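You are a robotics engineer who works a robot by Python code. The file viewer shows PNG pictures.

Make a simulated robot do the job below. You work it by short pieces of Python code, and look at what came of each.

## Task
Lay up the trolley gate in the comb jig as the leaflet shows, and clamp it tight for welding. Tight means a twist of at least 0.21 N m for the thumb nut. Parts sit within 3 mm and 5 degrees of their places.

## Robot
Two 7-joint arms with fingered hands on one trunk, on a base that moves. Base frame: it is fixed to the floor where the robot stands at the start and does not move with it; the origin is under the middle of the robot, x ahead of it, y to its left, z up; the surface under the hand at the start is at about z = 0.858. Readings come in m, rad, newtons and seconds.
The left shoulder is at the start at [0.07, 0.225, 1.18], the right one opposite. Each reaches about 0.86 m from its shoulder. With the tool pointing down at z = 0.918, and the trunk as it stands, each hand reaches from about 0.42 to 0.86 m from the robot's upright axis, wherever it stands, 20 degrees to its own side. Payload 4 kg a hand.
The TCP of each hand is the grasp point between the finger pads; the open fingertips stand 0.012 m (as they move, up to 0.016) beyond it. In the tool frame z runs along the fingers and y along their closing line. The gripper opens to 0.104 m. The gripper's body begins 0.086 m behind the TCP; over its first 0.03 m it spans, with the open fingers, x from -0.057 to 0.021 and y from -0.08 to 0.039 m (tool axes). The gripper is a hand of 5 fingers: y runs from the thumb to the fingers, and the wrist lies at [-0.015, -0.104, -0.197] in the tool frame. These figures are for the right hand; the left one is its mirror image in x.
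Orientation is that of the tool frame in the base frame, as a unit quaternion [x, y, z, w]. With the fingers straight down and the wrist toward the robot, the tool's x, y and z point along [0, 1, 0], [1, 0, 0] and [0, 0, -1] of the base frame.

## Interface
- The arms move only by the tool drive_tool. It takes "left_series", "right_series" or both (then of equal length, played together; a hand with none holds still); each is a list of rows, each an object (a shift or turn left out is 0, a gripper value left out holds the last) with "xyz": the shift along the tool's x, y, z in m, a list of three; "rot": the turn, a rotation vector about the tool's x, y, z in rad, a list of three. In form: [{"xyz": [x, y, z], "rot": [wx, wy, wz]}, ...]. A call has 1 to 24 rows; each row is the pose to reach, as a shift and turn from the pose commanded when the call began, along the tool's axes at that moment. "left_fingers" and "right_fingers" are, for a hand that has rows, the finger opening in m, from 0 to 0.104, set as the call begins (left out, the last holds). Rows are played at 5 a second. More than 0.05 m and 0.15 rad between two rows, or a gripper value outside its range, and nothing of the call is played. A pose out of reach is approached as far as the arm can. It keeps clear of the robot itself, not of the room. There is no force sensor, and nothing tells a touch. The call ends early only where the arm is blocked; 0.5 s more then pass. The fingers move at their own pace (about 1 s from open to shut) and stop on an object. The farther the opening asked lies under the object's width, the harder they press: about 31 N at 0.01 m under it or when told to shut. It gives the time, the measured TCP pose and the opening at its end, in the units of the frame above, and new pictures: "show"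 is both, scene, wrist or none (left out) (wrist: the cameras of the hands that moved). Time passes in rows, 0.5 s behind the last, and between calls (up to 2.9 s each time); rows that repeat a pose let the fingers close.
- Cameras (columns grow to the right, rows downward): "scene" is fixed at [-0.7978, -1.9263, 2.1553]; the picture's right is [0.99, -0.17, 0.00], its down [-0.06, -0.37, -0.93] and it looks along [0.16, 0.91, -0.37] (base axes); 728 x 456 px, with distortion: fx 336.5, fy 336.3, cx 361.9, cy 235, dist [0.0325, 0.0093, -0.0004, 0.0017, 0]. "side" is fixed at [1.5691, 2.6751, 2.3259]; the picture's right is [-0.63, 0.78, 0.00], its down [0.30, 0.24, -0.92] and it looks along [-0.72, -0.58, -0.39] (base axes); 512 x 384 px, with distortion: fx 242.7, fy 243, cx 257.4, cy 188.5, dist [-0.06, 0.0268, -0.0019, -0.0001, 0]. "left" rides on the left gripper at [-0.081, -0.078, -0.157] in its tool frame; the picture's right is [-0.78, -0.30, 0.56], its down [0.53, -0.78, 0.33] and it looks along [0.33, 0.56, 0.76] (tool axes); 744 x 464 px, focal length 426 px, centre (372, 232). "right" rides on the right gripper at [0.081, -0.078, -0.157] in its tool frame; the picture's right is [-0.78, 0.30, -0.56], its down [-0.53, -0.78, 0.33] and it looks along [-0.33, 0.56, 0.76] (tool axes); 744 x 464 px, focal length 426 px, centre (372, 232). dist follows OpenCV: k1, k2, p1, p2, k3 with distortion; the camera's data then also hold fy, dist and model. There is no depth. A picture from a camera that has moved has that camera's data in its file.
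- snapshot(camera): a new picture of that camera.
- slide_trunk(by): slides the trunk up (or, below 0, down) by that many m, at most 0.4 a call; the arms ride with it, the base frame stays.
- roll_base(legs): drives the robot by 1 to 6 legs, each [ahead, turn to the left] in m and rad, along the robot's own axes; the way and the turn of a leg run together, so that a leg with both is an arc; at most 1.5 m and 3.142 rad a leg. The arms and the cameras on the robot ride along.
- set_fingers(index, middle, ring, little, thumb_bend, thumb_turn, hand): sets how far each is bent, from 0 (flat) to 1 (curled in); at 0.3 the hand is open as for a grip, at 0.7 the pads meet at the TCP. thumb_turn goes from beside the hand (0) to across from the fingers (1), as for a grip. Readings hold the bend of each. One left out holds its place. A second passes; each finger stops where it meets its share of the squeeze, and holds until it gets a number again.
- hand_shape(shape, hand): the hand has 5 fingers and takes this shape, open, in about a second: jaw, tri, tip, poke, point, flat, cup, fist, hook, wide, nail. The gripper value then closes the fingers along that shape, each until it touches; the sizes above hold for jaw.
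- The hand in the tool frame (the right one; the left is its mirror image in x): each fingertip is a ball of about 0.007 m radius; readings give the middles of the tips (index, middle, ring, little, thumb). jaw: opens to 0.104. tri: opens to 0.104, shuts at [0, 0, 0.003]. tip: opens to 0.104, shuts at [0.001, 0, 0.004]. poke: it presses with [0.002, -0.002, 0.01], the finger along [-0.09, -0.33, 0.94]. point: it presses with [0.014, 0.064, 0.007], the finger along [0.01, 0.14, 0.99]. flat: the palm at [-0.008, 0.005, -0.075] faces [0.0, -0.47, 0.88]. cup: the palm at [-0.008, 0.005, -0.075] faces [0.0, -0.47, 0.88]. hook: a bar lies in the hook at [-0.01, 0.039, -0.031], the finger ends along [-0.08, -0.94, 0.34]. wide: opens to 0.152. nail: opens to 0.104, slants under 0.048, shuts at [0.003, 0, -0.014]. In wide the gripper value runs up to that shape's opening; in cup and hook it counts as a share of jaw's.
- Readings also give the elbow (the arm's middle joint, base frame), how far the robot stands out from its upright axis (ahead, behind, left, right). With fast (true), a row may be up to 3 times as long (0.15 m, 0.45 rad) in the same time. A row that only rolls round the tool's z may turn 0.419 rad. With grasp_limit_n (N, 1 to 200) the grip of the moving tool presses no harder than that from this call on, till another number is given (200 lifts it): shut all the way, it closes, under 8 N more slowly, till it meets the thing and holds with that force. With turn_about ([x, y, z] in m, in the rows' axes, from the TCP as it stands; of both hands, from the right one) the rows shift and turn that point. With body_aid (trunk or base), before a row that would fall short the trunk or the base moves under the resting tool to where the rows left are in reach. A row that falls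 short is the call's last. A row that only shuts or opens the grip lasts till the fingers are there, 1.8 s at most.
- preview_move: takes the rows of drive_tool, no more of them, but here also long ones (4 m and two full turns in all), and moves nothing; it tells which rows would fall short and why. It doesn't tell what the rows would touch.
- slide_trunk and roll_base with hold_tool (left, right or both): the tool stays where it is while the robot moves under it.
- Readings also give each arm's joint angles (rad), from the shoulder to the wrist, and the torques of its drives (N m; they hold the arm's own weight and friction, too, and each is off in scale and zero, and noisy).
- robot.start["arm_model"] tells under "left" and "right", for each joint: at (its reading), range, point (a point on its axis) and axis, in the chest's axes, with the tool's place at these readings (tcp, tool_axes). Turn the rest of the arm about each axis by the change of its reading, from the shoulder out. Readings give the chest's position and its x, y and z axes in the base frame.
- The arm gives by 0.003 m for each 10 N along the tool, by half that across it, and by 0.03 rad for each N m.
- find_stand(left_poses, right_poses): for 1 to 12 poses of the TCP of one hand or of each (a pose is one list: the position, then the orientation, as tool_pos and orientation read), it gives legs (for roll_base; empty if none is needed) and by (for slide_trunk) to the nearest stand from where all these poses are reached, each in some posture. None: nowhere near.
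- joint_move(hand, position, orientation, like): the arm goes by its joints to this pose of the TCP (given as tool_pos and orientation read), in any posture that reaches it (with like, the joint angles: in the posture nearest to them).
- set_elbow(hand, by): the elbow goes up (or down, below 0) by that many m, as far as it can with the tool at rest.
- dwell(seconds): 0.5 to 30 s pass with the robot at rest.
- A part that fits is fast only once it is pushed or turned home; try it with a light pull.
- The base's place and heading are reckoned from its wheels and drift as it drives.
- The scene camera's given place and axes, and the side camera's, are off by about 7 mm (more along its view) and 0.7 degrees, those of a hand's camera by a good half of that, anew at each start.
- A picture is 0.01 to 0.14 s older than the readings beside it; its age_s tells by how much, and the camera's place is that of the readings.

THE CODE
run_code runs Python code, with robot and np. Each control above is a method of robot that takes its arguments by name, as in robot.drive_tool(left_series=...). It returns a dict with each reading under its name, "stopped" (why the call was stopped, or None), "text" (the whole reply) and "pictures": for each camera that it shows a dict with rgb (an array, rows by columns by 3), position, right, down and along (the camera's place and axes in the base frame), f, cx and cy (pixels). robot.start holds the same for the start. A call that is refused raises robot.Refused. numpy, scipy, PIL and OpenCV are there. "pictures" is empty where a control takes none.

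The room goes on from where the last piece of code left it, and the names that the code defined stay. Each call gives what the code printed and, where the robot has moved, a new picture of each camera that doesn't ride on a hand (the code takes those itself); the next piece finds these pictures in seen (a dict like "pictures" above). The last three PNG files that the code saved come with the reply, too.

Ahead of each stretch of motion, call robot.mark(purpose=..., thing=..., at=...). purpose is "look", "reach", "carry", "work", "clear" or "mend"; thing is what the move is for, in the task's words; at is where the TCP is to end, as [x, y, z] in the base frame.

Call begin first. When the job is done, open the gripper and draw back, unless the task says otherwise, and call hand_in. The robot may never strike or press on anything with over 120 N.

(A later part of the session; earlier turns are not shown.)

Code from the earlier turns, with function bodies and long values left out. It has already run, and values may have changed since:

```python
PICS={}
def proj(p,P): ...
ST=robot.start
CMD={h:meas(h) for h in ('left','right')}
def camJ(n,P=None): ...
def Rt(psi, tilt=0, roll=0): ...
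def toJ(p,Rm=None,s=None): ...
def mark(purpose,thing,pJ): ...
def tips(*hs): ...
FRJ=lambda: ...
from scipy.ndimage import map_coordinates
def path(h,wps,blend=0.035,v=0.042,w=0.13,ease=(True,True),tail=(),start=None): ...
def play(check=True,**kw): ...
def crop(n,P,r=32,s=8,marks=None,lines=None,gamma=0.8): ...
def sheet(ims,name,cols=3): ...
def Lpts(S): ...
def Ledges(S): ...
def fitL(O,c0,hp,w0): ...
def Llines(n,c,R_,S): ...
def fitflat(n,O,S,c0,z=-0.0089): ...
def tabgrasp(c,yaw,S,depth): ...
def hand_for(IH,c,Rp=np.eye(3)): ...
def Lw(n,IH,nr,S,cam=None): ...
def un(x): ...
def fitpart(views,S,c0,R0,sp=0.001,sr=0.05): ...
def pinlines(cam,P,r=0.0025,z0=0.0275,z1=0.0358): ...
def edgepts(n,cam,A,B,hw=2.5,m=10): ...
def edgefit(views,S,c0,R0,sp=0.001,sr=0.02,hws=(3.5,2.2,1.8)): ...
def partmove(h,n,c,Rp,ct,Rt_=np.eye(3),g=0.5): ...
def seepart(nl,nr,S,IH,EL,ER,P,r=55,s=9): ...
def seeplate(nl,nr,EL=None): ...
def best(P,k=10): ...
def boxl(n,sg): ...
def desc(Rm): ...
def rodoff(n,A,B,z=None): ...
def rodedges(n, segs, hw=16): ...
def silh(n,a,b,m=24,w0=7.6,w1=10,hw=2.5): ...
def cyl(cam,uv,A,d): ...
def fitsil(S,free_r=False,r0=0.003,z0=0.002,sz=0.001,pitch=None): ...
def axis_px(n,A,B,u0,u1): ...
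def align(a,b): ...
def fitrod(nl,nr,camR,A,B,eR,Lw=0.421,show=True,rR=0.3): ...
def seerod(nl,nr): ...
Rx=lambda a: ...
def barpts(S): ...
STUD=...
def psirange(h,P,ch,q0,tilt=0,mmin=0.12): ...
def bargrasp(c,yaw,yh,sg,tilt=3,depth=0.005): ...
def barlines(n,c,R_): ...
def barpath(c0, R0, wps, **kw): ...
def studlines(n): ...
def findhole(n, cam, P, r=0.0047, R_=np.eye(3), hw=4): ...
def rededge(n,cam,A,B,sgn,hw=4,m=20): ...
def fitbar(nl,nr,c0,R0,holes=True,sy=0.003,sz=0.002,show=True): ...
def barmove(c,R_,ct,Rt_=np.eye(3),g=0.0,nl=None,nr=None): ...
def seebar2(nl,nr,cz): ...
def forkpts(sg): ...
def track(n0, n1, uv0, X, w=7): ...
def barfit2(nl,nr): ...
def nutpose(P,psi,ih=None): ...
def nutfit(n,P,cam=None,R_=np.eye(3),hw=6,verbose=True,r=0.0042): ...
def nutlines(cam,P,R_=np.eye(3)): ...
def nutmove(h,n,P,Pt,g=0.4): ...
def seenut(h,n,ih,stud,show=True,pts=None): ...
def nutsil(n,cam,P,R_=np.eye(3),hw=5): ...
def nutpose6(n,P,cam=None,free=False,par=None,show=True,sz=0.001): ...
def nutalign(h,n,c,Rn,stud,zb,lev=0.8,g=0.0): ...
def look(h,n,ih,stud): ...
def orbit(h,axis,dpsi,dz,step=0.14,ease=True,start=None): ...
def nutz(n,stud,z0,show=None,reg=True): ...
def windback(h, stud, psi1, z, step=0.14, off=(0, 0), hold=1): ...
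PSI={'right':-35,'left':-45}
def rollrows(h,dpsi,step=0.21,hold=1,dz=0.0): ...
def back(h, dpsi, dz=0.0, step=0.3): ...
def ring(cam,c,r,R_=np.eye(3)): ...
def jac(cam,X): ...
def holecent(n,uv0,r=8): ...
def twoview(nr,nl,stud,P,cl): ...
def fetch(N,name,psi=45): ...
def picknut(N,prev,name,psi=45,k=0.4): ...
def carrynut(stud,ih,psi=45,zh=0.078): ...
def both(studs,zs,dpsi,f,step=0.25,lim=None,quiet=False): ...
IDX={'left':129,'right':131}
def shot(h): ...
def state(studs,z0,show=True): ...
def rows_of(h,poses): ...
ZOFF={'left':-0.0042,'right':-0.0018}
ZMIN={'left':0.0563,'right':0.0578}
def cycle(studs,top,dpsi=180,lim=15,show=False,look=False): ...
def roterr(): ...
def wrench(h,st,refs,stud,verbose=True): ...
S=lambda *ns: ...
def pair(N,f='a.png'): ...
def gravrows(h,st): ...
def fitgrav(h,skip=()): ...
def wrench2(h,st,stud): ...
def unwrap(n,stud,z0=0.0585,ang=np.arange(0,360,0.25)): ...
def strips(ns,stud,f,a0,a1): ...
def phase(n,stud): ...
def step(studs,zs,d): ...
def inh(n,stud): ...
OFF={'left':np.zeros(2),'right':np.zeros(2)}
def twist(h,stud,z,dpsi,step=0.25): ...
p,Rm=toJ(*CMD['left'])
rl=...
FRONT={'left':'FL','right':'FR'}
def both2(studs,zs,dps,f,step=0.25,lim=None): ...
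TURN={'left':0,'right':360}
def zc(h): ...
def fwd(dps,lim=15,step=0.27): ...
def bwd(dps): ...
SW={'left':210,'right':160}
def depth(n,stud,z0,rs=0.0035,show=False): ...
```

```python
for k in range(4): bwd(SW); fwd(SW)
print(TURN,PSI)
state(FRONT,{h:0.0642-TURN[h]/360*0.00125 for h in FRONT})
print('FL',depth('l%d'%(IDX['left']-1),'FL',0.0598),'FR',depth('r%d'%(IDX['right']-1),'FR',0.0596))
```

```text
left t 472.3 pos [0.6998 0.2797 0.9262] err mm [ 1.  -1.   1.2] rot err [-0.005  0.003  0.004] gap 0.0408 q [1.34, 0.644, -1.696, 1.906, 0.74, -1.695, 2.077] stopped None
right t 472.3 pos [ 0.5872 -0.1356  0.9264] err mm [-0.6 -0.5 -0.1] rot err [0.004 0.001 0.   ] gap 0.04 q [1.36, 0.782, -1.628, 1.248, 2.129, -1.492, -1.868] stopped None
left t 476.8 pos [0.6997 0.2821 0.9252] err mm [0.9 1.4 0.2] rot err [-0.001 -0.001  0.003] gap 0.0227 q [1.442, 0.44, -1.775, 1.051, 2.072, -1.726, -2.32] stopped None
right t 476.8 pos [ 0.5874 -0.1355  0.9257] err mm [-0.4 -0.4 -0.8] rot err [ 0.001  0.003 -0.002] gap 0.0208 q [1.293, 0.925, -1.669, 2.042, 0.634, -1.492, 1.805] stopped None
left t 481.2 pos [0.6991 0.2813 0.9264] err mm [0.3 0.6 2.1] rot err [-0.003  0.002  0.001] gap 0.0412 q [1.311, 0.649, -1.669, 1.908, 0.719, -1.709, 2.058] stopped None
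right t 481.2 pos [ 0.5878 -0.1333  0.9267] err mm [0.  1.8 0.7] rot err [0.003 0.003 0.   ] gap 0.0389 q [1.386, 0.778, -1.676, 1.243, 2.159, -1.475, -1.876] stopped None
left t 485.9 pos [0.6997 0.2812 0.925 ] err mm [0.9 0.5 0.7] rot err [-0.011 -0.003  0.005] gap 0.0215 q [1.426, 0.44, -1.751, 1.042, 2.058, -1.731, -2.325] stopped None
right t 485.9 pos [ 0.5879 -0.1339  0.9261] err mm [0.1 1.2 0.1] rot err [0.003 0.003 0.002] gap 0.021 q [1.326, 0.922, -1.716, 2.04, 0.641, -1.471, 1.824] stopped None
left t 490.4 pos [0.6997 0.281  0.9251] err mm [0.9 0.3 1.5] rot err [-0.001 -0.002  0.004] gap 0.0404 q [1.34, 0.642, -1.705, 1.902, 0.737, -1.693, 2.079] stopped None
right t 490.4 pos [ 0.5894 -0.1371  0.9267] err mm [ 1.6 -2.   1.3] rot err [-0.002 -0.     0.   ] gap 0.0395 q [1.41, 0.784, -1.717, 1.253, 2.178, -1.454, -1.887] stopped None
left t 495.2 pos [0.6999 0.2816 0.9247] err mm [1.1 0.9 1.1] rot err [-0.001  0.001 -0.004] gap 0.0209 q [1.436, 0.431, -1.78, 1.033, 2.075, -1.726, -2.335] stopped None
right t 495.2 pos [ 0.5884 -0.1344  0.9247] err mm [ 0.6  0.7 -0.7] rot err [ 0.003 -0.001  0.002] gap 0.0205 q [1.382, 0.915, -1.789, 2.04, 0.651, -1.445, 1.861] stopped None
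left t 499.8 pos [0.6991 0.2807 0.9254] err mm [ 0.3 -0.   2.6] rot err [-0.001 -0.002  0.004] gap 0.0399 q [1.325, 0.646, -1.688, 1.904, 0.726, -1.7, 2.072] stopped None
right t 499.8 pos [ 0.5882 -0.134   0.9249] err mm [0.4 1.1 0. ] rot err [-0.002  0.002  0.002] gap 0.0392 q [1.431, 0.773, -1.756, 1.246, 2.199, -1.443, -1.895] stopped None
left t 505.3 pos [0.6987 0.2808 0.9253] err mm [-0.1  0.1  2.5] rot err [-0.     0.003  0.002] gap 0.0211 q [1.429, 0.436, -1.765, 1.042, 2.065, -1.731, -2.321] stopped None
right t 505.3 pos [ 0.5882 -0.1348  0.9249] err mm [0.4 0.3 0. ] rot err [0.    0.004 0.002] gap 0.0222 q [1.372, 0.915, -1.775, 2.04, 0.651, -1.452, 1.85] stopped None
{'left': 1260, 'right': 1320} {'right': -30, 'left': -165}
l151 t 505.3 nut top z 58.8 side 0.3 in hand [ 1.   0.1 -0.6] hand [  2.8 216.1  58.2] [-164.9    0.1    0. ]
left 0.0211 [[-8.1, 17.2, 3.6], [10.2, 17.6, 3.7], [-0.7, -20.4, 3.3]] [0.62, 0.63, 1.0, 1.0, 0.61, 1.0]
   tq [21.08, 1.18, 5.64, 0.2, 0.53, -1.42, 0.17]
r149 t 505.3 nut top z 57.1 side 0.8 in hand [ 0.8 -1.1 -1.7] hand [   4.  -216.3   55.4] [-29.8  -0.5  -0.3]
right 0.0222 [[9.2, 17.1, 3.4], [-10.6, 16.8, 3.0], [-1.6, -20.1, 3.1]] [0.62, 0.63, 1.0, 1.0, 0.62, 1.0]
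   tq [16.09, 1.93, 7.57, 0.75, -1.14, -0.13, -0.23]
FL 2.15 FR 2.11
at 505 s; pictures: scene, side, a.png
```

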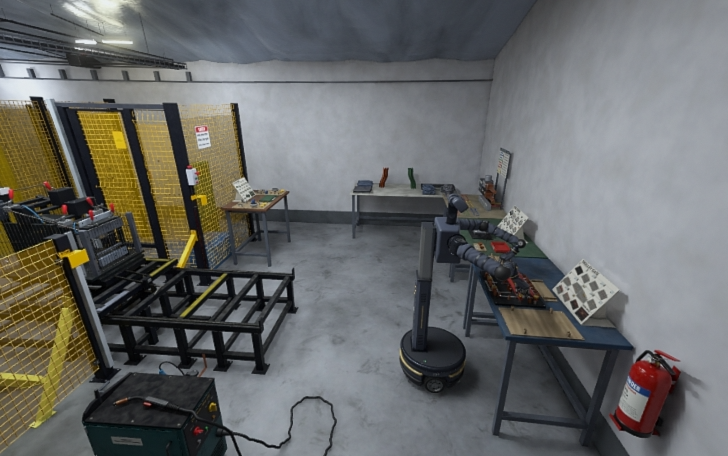

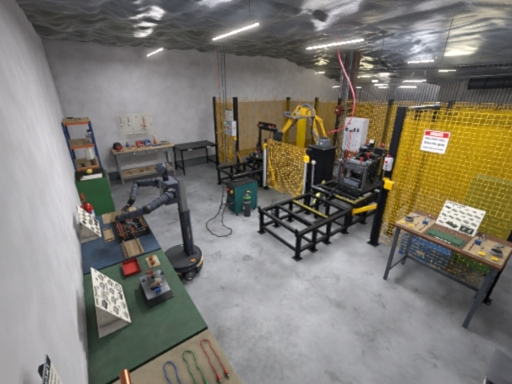

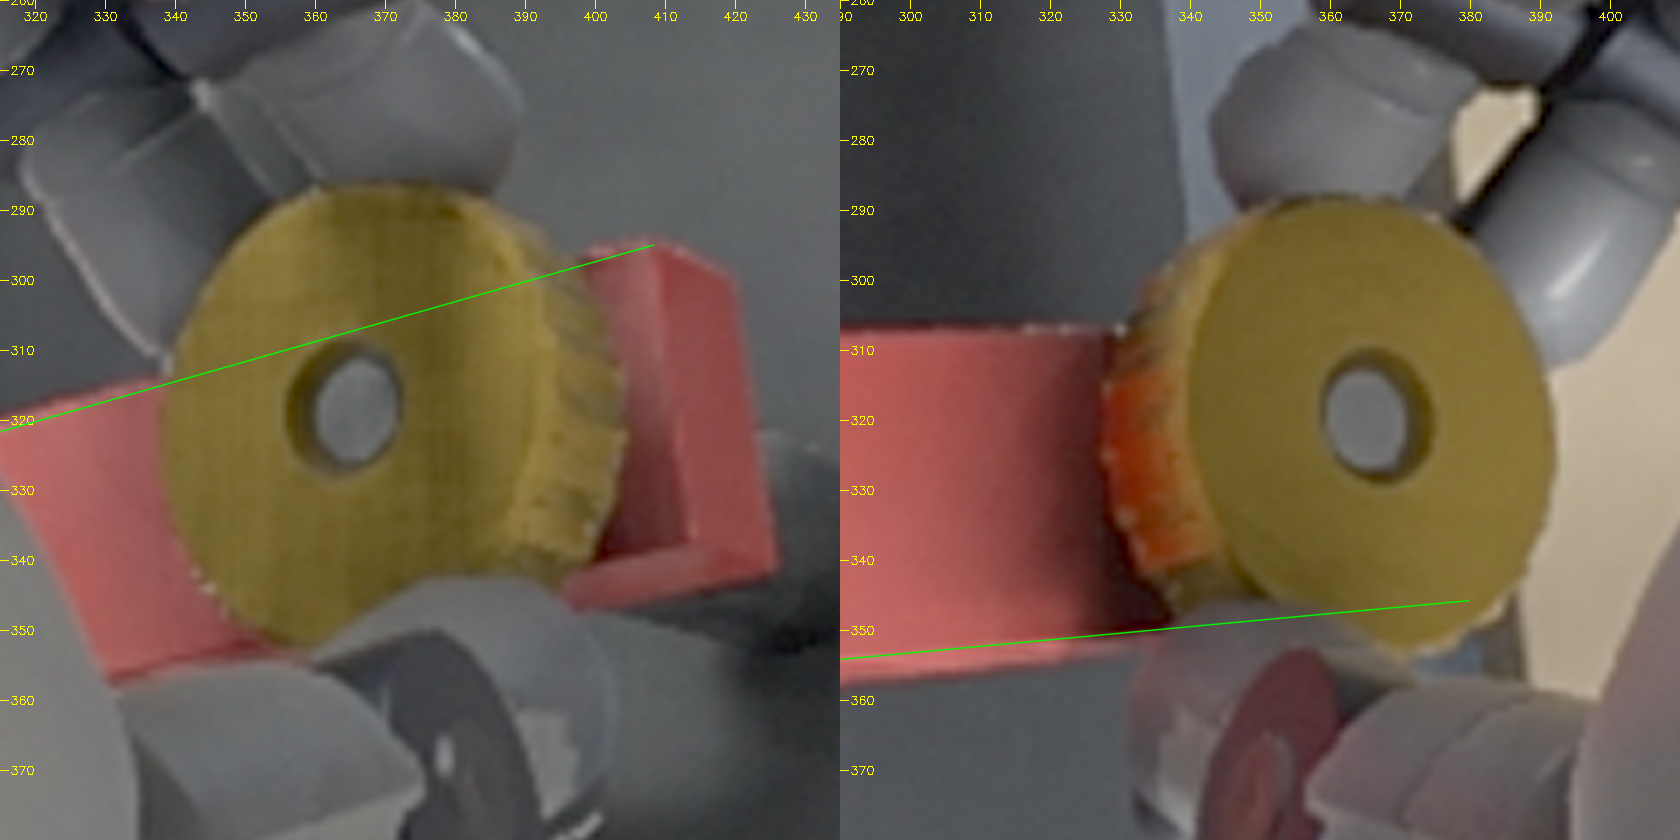

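```python
S2={'left':150,'right':150}
bwd(S2); fwd(S2)
E0={h:shot(h) for h in FRONT}
bwd({'left':165,'right':130})
print(TURN,PSI)
E1={h:shot(h) for h in FRONT}
for h in FRONT: print(h,'depth',depth(E0[h],FRONT[h],0.059),depth(E1[h],FRONT[h],0.059),'knurl',phase(E1[h],FRONT[h])); inh(E1[h],FRONT[h]); wrench2(h,ST,FRONT[h])
pair(E1,'a.png')
```

```text
left t 509.1 pos [0.6987 0.2822 0.9265] err mm [-0.1  1.5  3.7] rot err [-0.001 -0.003  0.002] gap 0.0402 q [1.396, 0.946, -1.784, 1.998, 0.733, -0.904, 1.089] stopped None
right t 509.1 pos [ 0.5882 -0.1353  0.9246] err mm [ 0.4 -0.2  0.3] rot err [0.004 0.001 0.   ] gap 0.0408 q [1.381, 0.84, -1.679, 1.311, 2.175, -1.358, -1.744] stopped None
left t 513.0 pos [0.7006 0.2818 0.9254] err mm [1.8 1.1 2.6] rot err [-0.001  0.007 -0.004] gap 0.0214 q [1.429, 0.433, -1.752, 1.037, 2.059, -1.745, -2.323] stopped None
right t 513.0 pos [ 0.5879 -0.1346  0.924 ] err mm [ 0.1  0.5 -0.3] rot err [-0.004  0.005  0.002] gap 0.0216 q [1.257, 0.923, -1.628, 2.042, 0.618, -1.508, 1.787] stopped None
left t 517.3 pos [0.7    0.2801 0.9242] err mm [ 1.2 -0.6  1.4] rot err [ 0.001 -0.002  0.   ] gap 0.0402 q [1.281, 0.892, -1.653, 2.019, 0.628, -1.157, 1.335] stopped None
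right t 517.3 pos [ 0.5872 -0.1358  0.9248] err mm [-0.6 -0.7  0.5] rot err [ 0.004 -0.     0.002] gap 0.0404 q [1.356, 0.951, -1.653, 1.452, 2.145, -1.133, -1.442] stopped None
{'left': 1410, 'right': 1470} {'right': 100, 'left': 0}
left depth 1.5 1.49 knurl (1.6, 0.34)
l153 nut in hand [ 0.  -0.  -0.6] by readings [-0.7 -1.3 -0.6] hand-cmd (jig) [1.3 0.7 1.6] px [365.9 317.2]
left force on nut [ 0.9 -0.9 -2.2] moment [ 0.   -0.   -0.02] +- [1.58 1.22 2.09 0.07] res [ 0.5  0.4 -0.2 -0.1  0.2  0.2  0.   0.  -0. ] d [-1.27 -0.9  -0.31 -0.2  -0.04  0.06  0.  ]
right depth 1.58 1.58 knurl (5.2, 0.15)
r151 nut in hand [ 0.6 -0.4 -0.8] by readings [ 0.6  0.4 -0.8] hand-cmd (jig) [ 0.7 -0.3 -0.1] px [366.6 318.7]
right force on nut [-0.1  0.2  0.3] moment [-0.   -0.   -0.06] +- [0.99 1.29 1.78 0.07] res [ 0.2 -0.5 -0.2 -0.5  0.3 -0.2 -0.  -0.  -0. ] d [-0.09  0.7   0.24  0.32 -0.03  0.07  0.05]
at 517 s; pictures: scene, side, a.png
```

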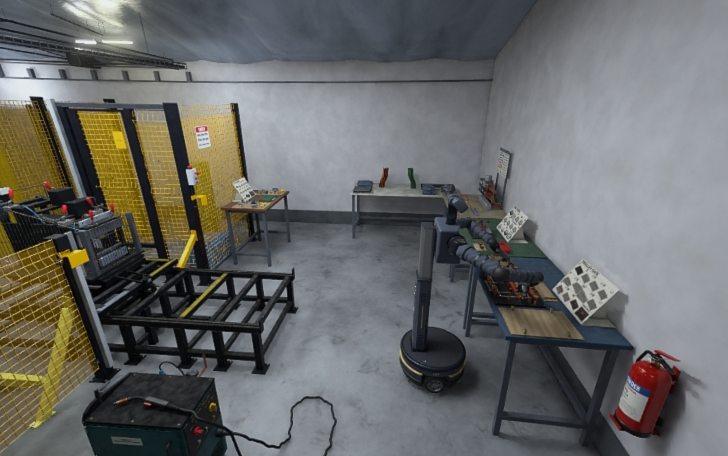

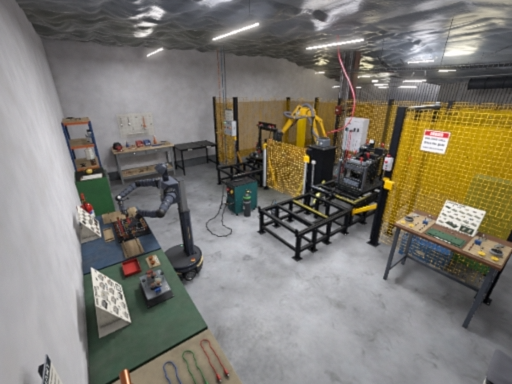

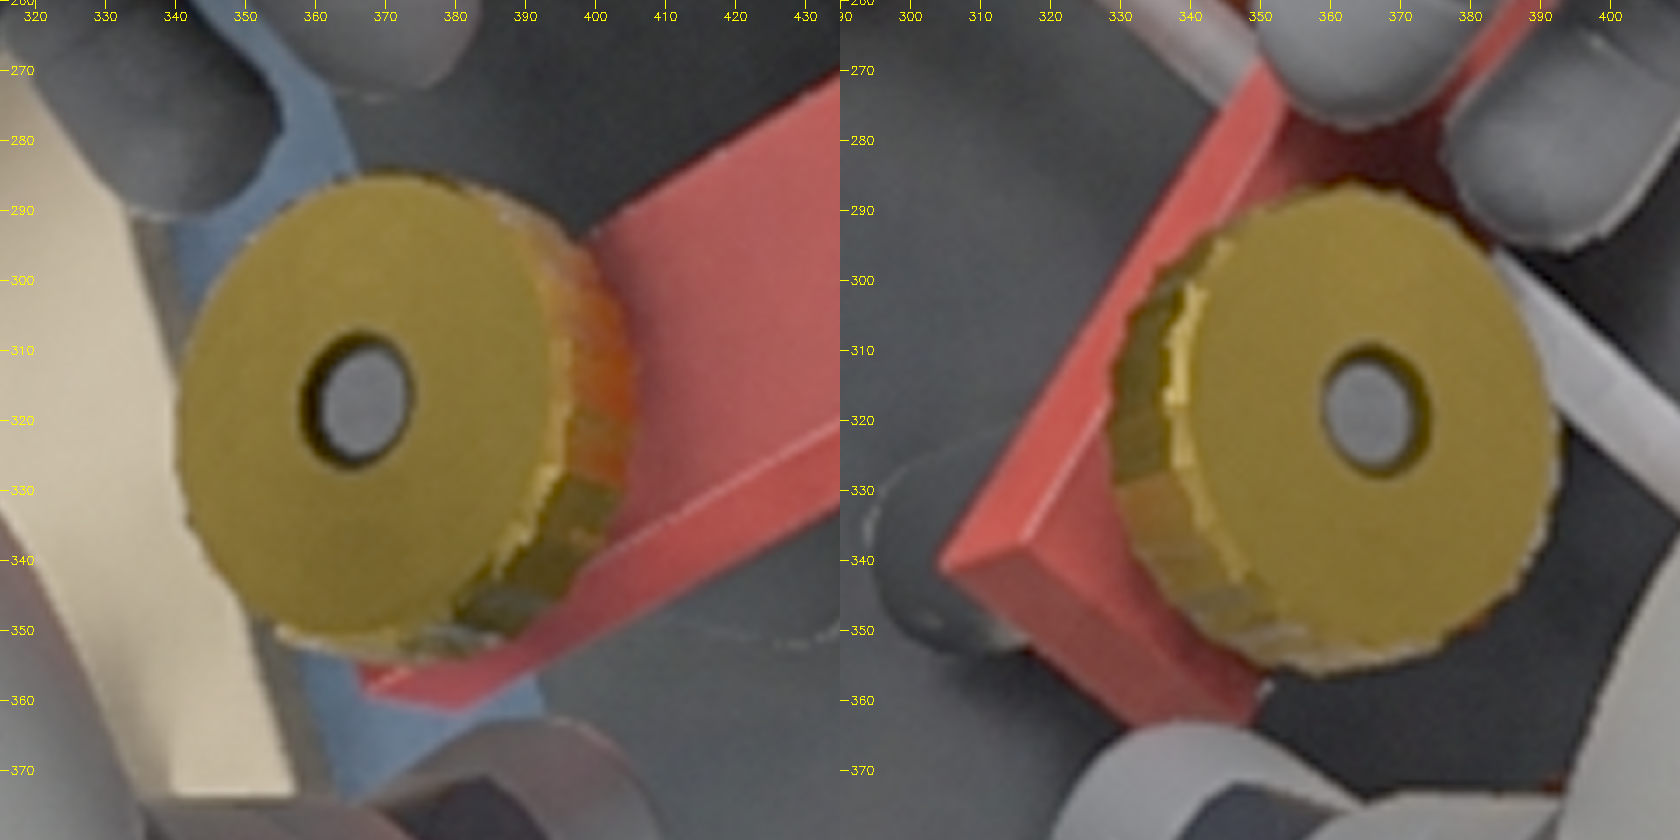

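```python
OFF['right']=np.array([-0.0007,0.0009]); zs={'left':0.0563,'right':0.0578}
mark('work','thumb nut',np.r_[STUD['FR'],0.0578])
play(left=[CMD['left']]*2,right=[twist('right','FR',zs['right'],-10)[0]]*2,lf=0.0,rf=0.0,grasp_limit_n=200)
F0={h:shot(h) for h in FRONT}
for h in FRONT: inh(F0[h],FRONT[h]); tips(h); print(phase(F0[h],FRONT[h]))
def step2(dps,studs=FRONT,st=0.13):
    both2(studs,zs,{h:-dps[h] for h in studs},0.0,step=st,lim=200); N={h:shot(h) for h in studs}
    for h in studs: tips(h); wrench2(h,ST,studs[h]); inh(N[h],studs[h]); print('    ',N[h],'psi',PSI[h],'knurl',phase(N[h],studs[h]),'depth',depth(N[h],studs[h],0.0587))
    roterr(); pair(N,'a.png'); return N
F1=step2({'left':30,'right':30})
```

```text
left t 518.2 pos [0.7001 0.2799 0.9243] err mm [ 1.3 -0.8  1.5] rot err [ 0.001 -0.002  0.   ] gap 0.0227 q [1.281, 0.892, -1.653, 2.021, 0.627, -1.157, 1.333] stopped None
right t 518.2 pos [ 0.5872 -0.134   0.9243] err mm [-0.1  0.   0. ] rot err [ 0.004 -0.     0.002] gap 0.0242 q [1.356, 0.951, -1.653, 1.454, 2.143, -1.131, -1.438] stopped None
l154 nut in hand [ 0.2 -0.1 -0.5] by readings [-0.5 -1.4 -0.5] hand-cmd (jig) [1.4 0.5 1.7] px [365.9 317.5]
left 0.0227 [[-9.1, 18.4, 3.5], [8.1, 18.4, 3.6], [-0.2, -21.7, 2.9]] [0.61, 0.61, 0.95, 0.96, 0.6, 1.0]
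(2.4, 0.28)
r152 nut in hand [ 0.1 -0.6  0.2] by readings [ 0.6 -1.   0.2] hand-cmd (jig) [1.1 0.1 0.9] px [365.9 320. ]
right 0.0242 [[10.1, 19.0, 4.5], [-7.4, 17.8, 3.9], [0.4, -21.9, 2.7]] [0.61, 0.61, 0.95, 0.96, 0.6, 1.0]
(5.8, 0.2)
left t 520.1 pos [0.6997 0.2797 0.9238] err mm [ 0.9 -1.   1. ] rot err [-0.003  0.003 -0.004] gap 0.0192 q [1.37, 0.979, -1.751, 1.93, 0.946, -0.726, 0.661] stopped None
right t 520.1 pos [ 0.589  -0.1354  0.9241] err mm [ 1.7 -1.4 -0.2] rot err [-0.004  0.001 -0.004] gap 0.0191 q [1.381, 1.089, -1.728, 1.691, 1.922, -0.754, -0.831] stopped None
left 0.0192 [[-7.3, 16.6, 4.2], [9.7, 15.0, 3.3], [-1.4, -19.5, 3.0]] [0.63, 0.64, 1.0, 1.0, 0.6, 1.0]
left force on nut [ 0.1 -0.5  2.2] moment [ 0.   -0.    0.02] +- [1.62 1.69 2.39 0.07] res [ 0.1  0.3 -0.1 -0.1  0.2  0.2 -0.   0.  -0. ] d [ 1.01 -0.62  1.07  0.29 -0.12  0.25  0.05]
l155 nut in hand [ 0.1  0.  -1.3] by readings [-0.5 -0.9 -1.3] hand-cmd (jig) [ 1.  -0.1  0.9] px [364.8 317. ]
     l155 psi -30 knurl (12.5, 0.32) depth 1.45
right 0.0191 [[8.8, 16.8, 2.4], [-9.7, 15.6, 3.5], [0.7, -19.1, 3.4]] [0.63, 0.64, 1.0, 1.0, 0.61, 1.0]
right force on nut [-1.1  2.5 -0.8] moment [-0.  0. -0.] +- [1.34 1.31 2.08 0.08] res [-0.5  0.4  0.2  0.   0.2  0.1 -0.  -0.   0. ] d [-0.2  -1.54 -0.71  1.13  0.33 -0.25  0.1 ]
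r153 nut in hand [-0.  -0.4 -0.7] by readings [ 1.3 -0.5 -0.7] hand-cmd (jig) [ 2.1 -0.9  0. ] px [367.4 319.4]
     r153 psi 70 knurl (14.3, 0.06) depth 1.52
left rot err tool [-0.0003 -0.0045  0.004 ]
right rot err tool [ 0.0038 -0.0012  0.0037]
at 520 s; pictures: scene, side, a.png
```

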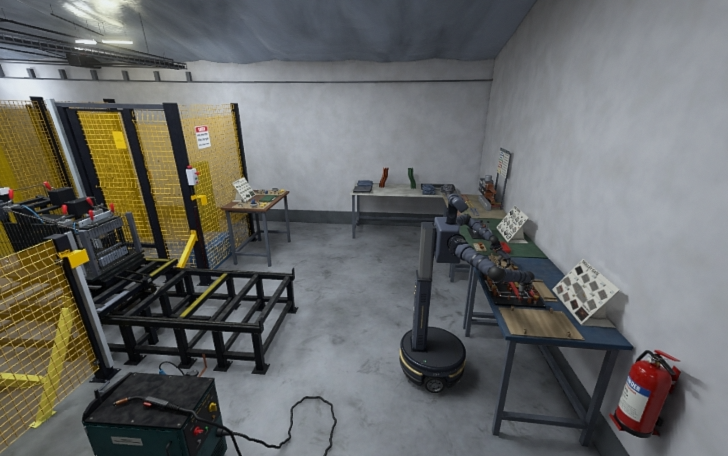

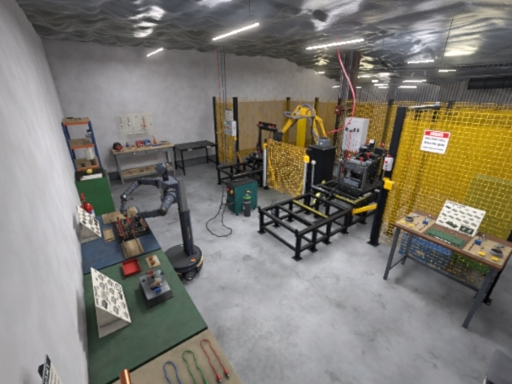

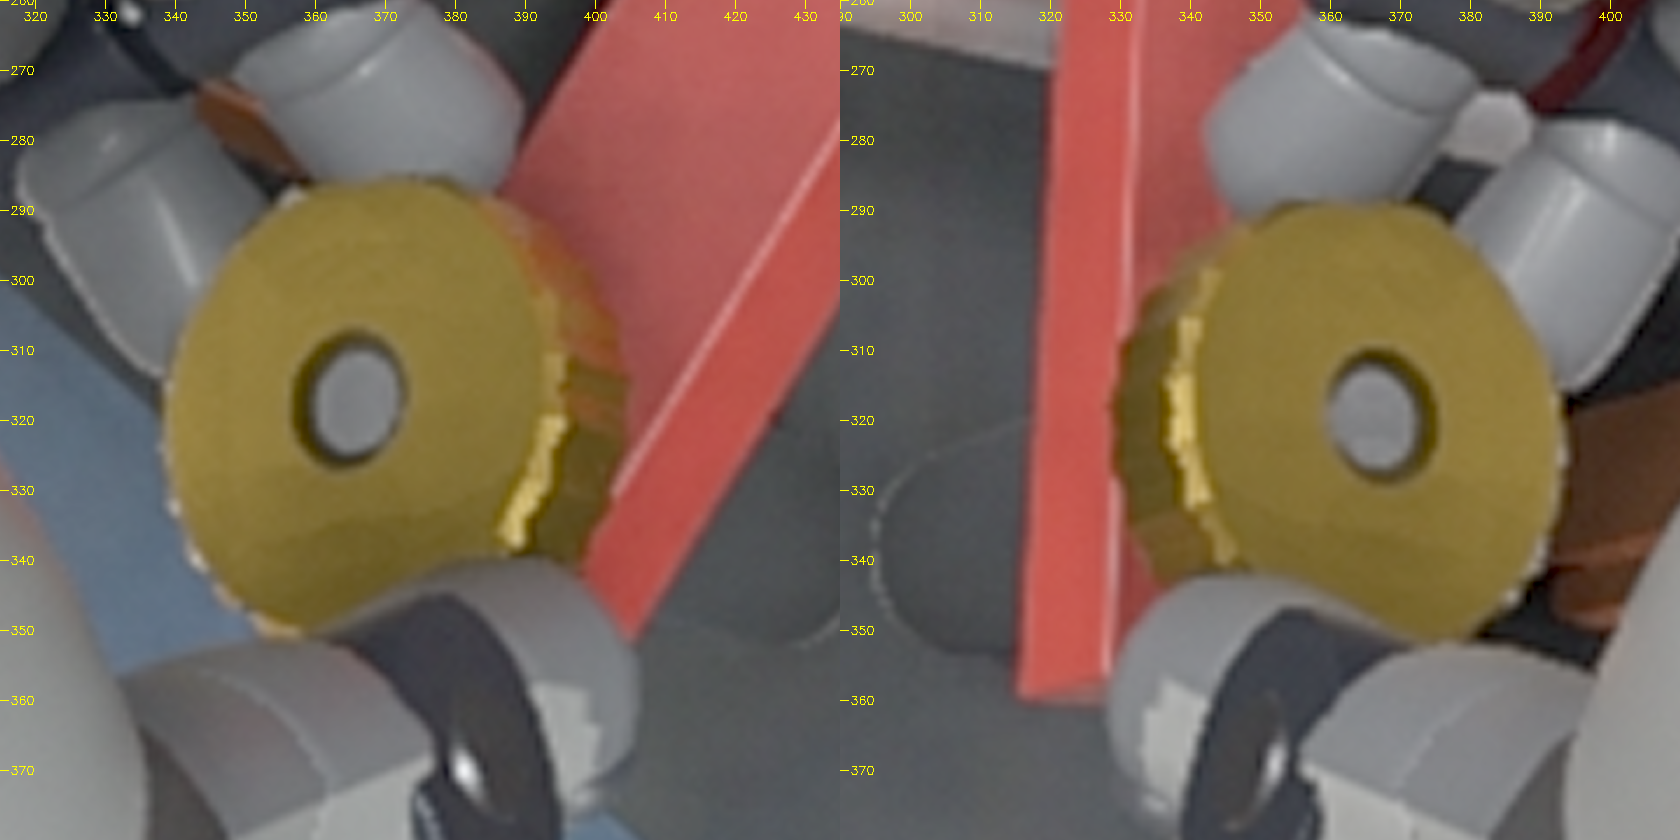

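```python
F2=step2({'left':30,'right':30})
strips([E1['left'],F0['left'],F1['left'],F2['left']],'FL','b.png',120,280)
strips([E1['right'],F0['right'],F1['right'],F2['right']],'FR','c.png',130,290)
```

```text
left t 522.0 pos [0.6983 0.2801 0.9234] err mm [-0.5 -0.6  0.6] rot err [-0.002 -0.     0.004] gap 0.0181 q [1.419, 0.96, -1.773, 1.758, 1.66, -0.648, -0.389] stopped None
right t 522.0 pos [ 0.5871 -0.1335  0.9237] err mm [-0.2  0.5 -0.6] rot err [-0.001 -0.002  0.   ] gap 0.0184 q [1.48, 1.15, -1.876, 1.913, 1.255, -0.583, 0.223] stopped None
left 0.0181 [[-11.6, 14.1, 3.8], [11.1, 15.7, 2.2], [1.1, -19.3, 1.9]] [0.64, 0.63, 1.0, 1.0, 0.62, 1.0]
left force on nut [ 1.2 -2.6  0.8] moment [0.   0.   0.03] +- [1.18 1.68 2.21 0.08] res [ 0.4  0.6 -0.5  0.2  0.1  0.3 -0.   0.   0. ] d [ 0.38 -1.79  1.49  0.05  0.06  0.56  0.04]
l156 nut in hand [ 1.   0.4 -1.3] by readings [ 0.3 -0.3 -1.3] hand-cmd (jig) [-0.1 -0.4  0.9] px [363.1 317.2]
     l156 psi -60 knurl (8.3, 0.09) depth 1.37
right 0.0184 [[9.2, 15.3, 3.7], [-11.0, 17.3, 3.8], [-3.4, -19.2, 1.1]] [0.64, 0.62, 1.0, 1.0, 0.62, 1.0]
right force on nut [ 3.5  2.1 -2.2] moment [ 0.    0.   -0.05] +- [2.08 1.17 2.58 0.08] res [ 0.6  0.2 -0.6  0.3 -0.5  0.2  0.   0.   0. ] d [-0.81 -1.65  0.77 -0.1   0.16  0.53  0.08]
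r154 nut in hand [-1.6 -0.2 -0.7] by readings [-1.6 -0.4 -0.7] hand-cmd (jig) [-0.   0.5 -0. ] px [370.3 320.7]
     r154 psi 40 knurl (4.5, 0.19) depth 1.39
left rot err tool [-0.002  -0.0003 -0.0043]
right rot err tool [-0.0011 -0.0017 -0.0004]
at 522 s; pictures: scene, side, a.png, b.png, c.png
```

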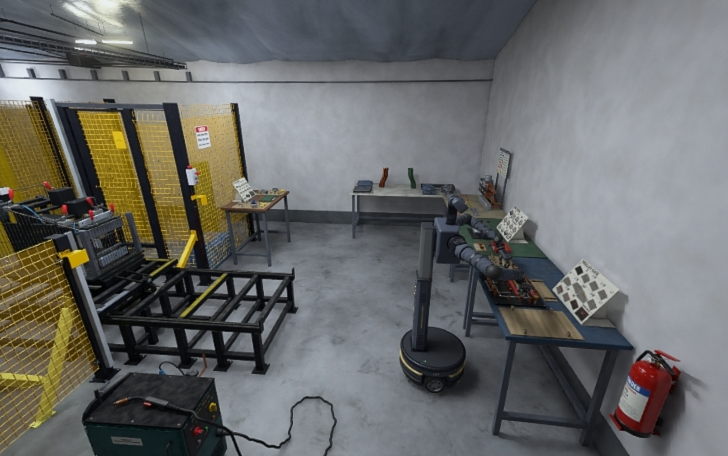

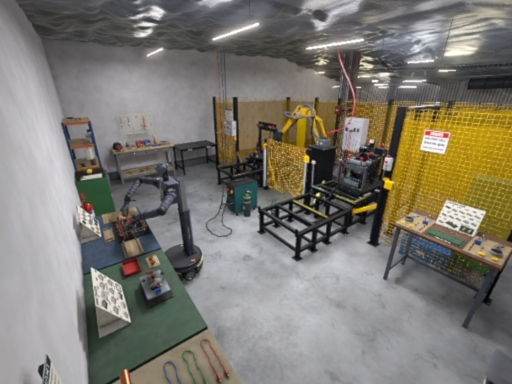

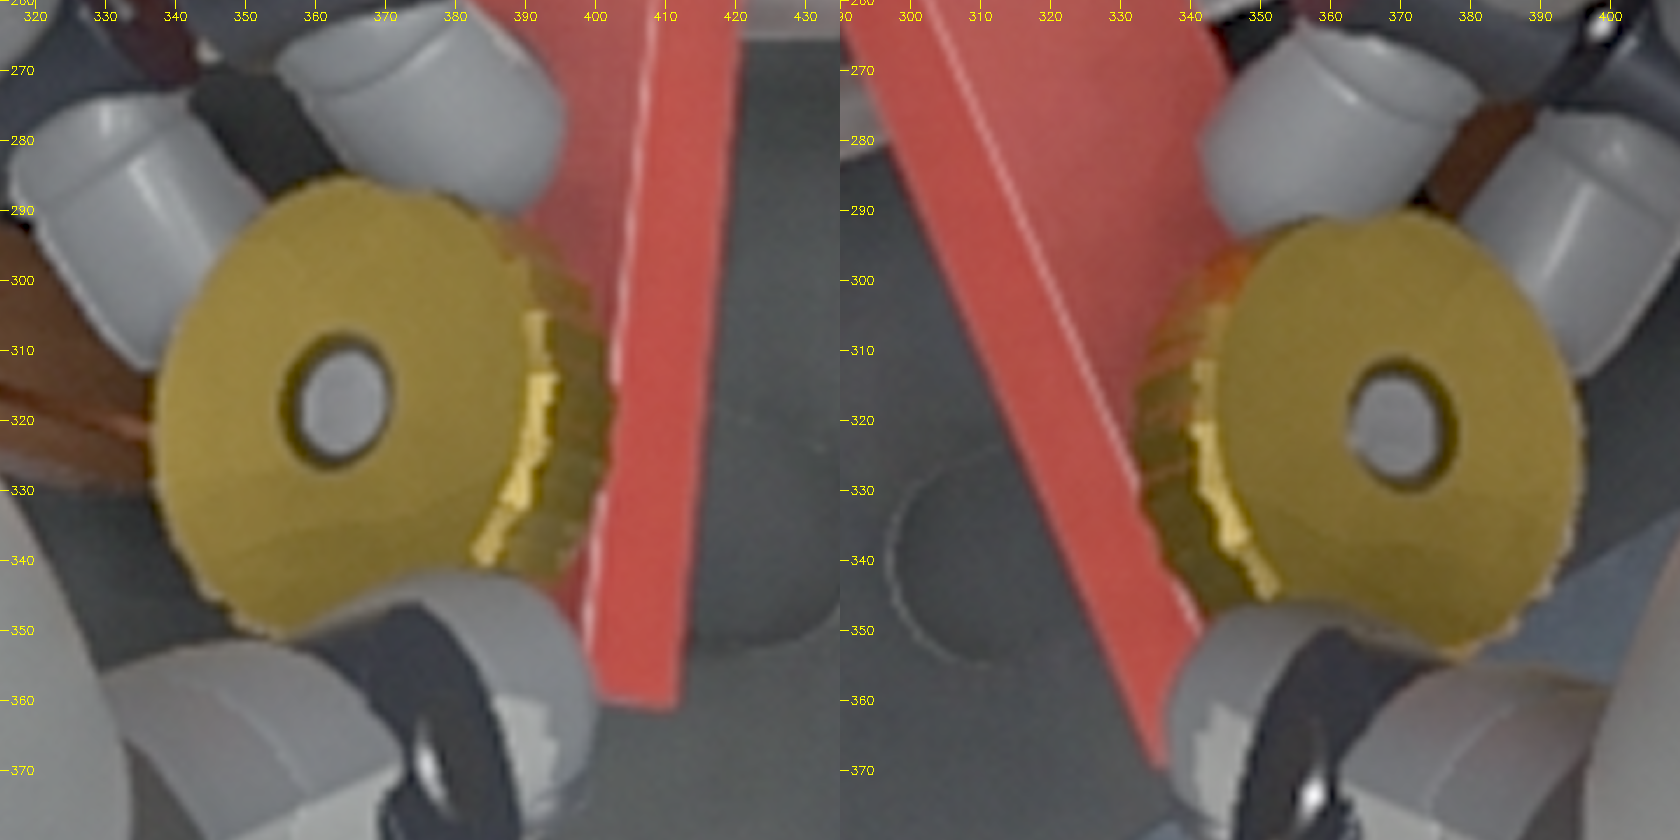

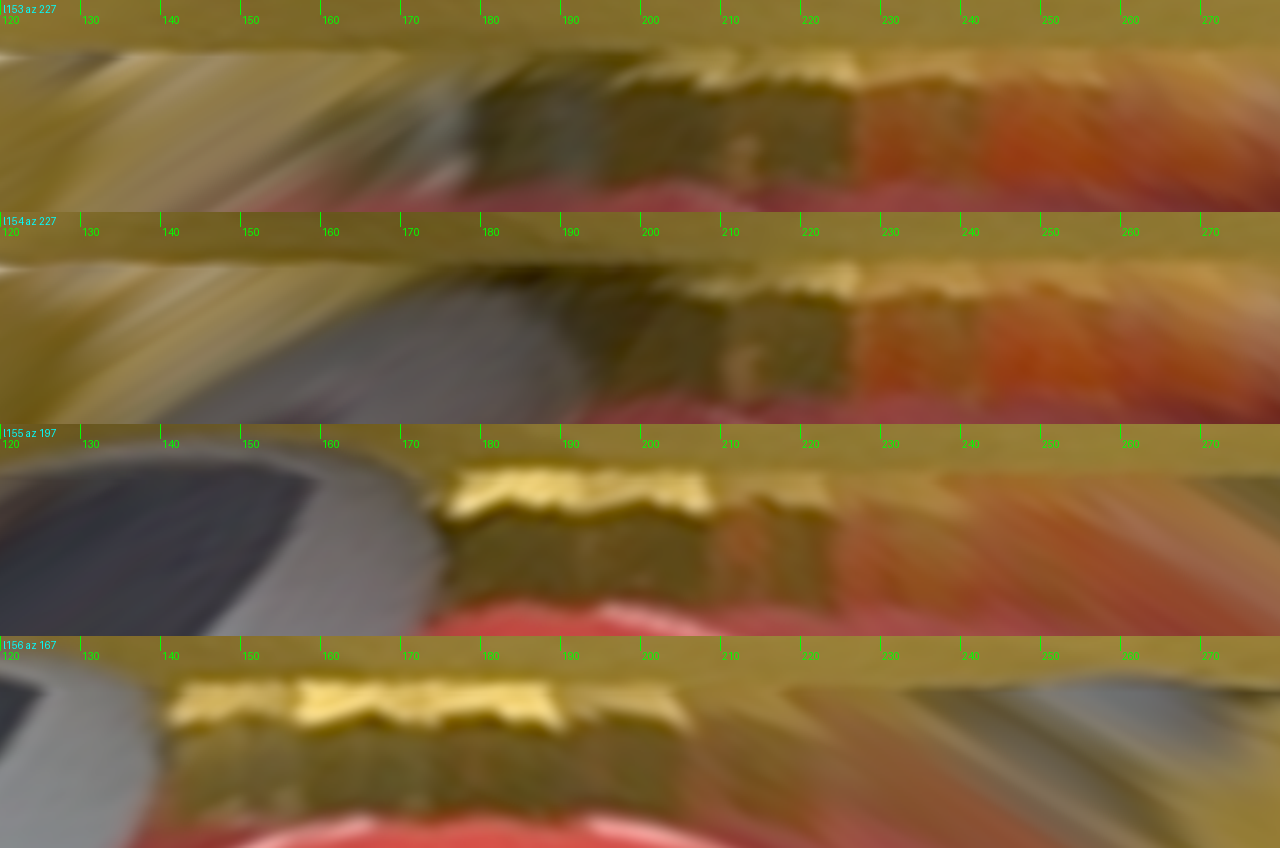

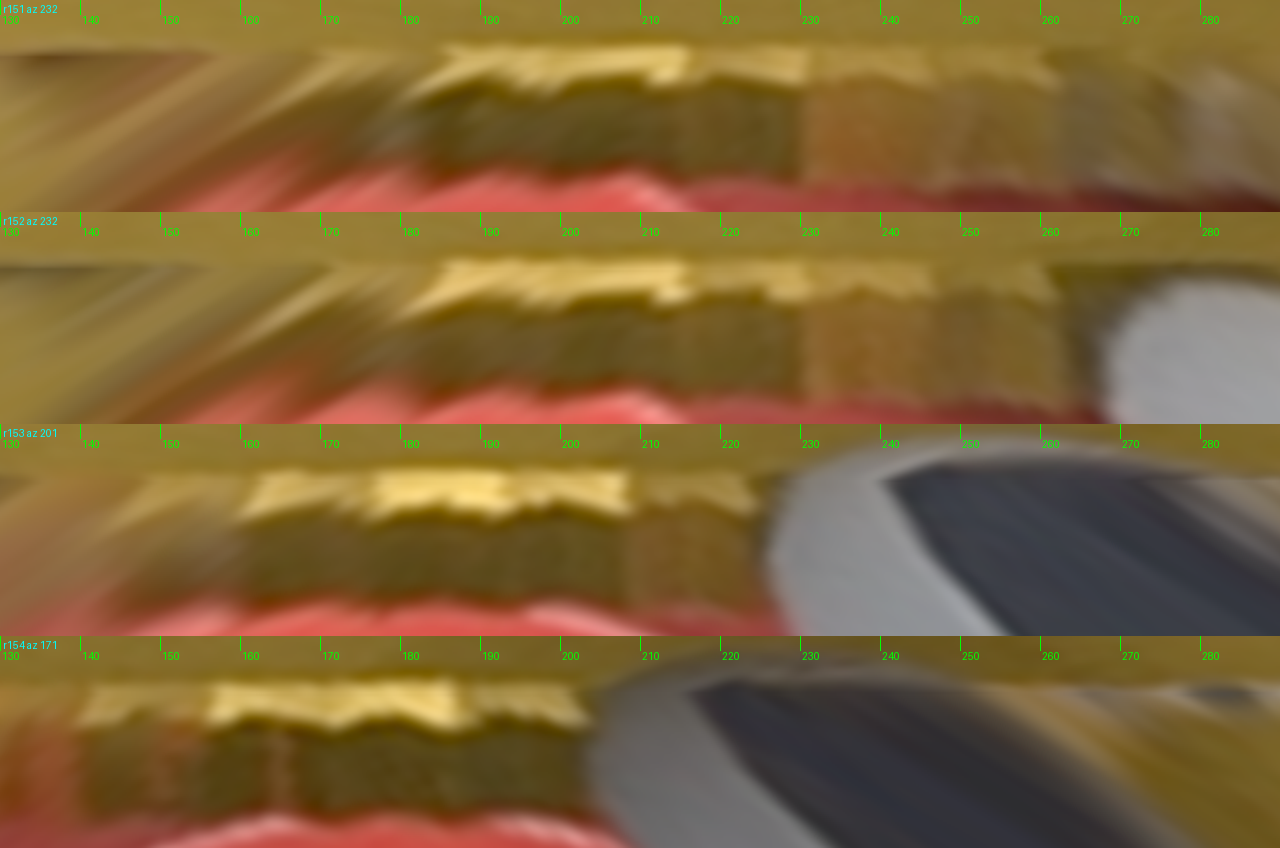

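```python
F3=step2({'left':20,'right':20})
strips([F2['left'],F3['left']],'FL','b.png',110,230)
strips([F2['right'],F3['right']],'FR','c.png',100,220)
```

```text
left t 524.1 pos [0.6981 0.2805 0.9236] err mm [-0.7 -0.2  0.8] rot err [-0.006  0.     0.004] gap 0.0175 q [1.346, 0.899, -1.662, 1.597, 1.96, -0.857, -0.962] stopped None
right t 524.1 pos [ 0.5891 -0.1349  0.9247] err mm [ 1.8 -0.9  0.4] rot err [-0.004  0.001  0.007] gap 0.0184 q [1.379, 1.138, -1.782, 2.004, 0.822, -0.77, 0.867] stopped None
left 0.0175 [[-10.4, 14.8, 2.8], [9.0, 16.5, 3.5], [-0.1, -19.1, 2.0]] [0.64, 0.63, 1.0, 1.0, 0.61, 1.0]
left force on nut [2.8 0.1 1.6] moment [-0.    0.   -0.02] +- [0.94 1.52 1.92 0.08] res [ 0.7  0.2 -0.5  0.4 -0.2  0.2  0.  -0.   0. ] d [ 0.68  0.17  1.59 -1.11 -0.18  0.49 -0.11]
l157 nut in hand [ 1.   0.2 -1.2] by readings [ 0.6 -0.3 -1.2] hand-cmd (jig) [-0.6 -0.4  1. ] px [363.1 317.6]
     l157 psi -80 knurl (5.7, 0.22) depth 1.28
right 0.0184 [[6.4, 16.8, 2.9], [-6.3, 17.2, 3.5], [-0.7, -19.3, 3.2]] [0.63, 0.62, 1.0, 1.0, 0.62, 1.0]
right force on nut [ 0.4  4.9 -4.1] moment [-0.    0.   -0.05] +- [2.13 0.96 2.48 0.07] res [-0.   0.4 -0.2  0.2 -0.4  0.1  0.  -0.   0. ] d [-1.99 -2.89 -1.19  1.56  0.86  0.56  0.2 ]
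r155 nut in hand [ 0.6 -1.  -0.4] by readings [ 0.1 -1.2 -0.4] hand-cmd (jig) [ 1.9 -0.6  0.3] px [365.5 320.1]
     r155 psi 20 knurl (4.0, 0.27) depth 1.26
left rot err tool [-0.006   0.0003 -0.0045]
right rot err tool [ 0.0016 -0.0042 -0.0067]
at 524 s; pictures: scene, side, a.png, b.png, c.png
```

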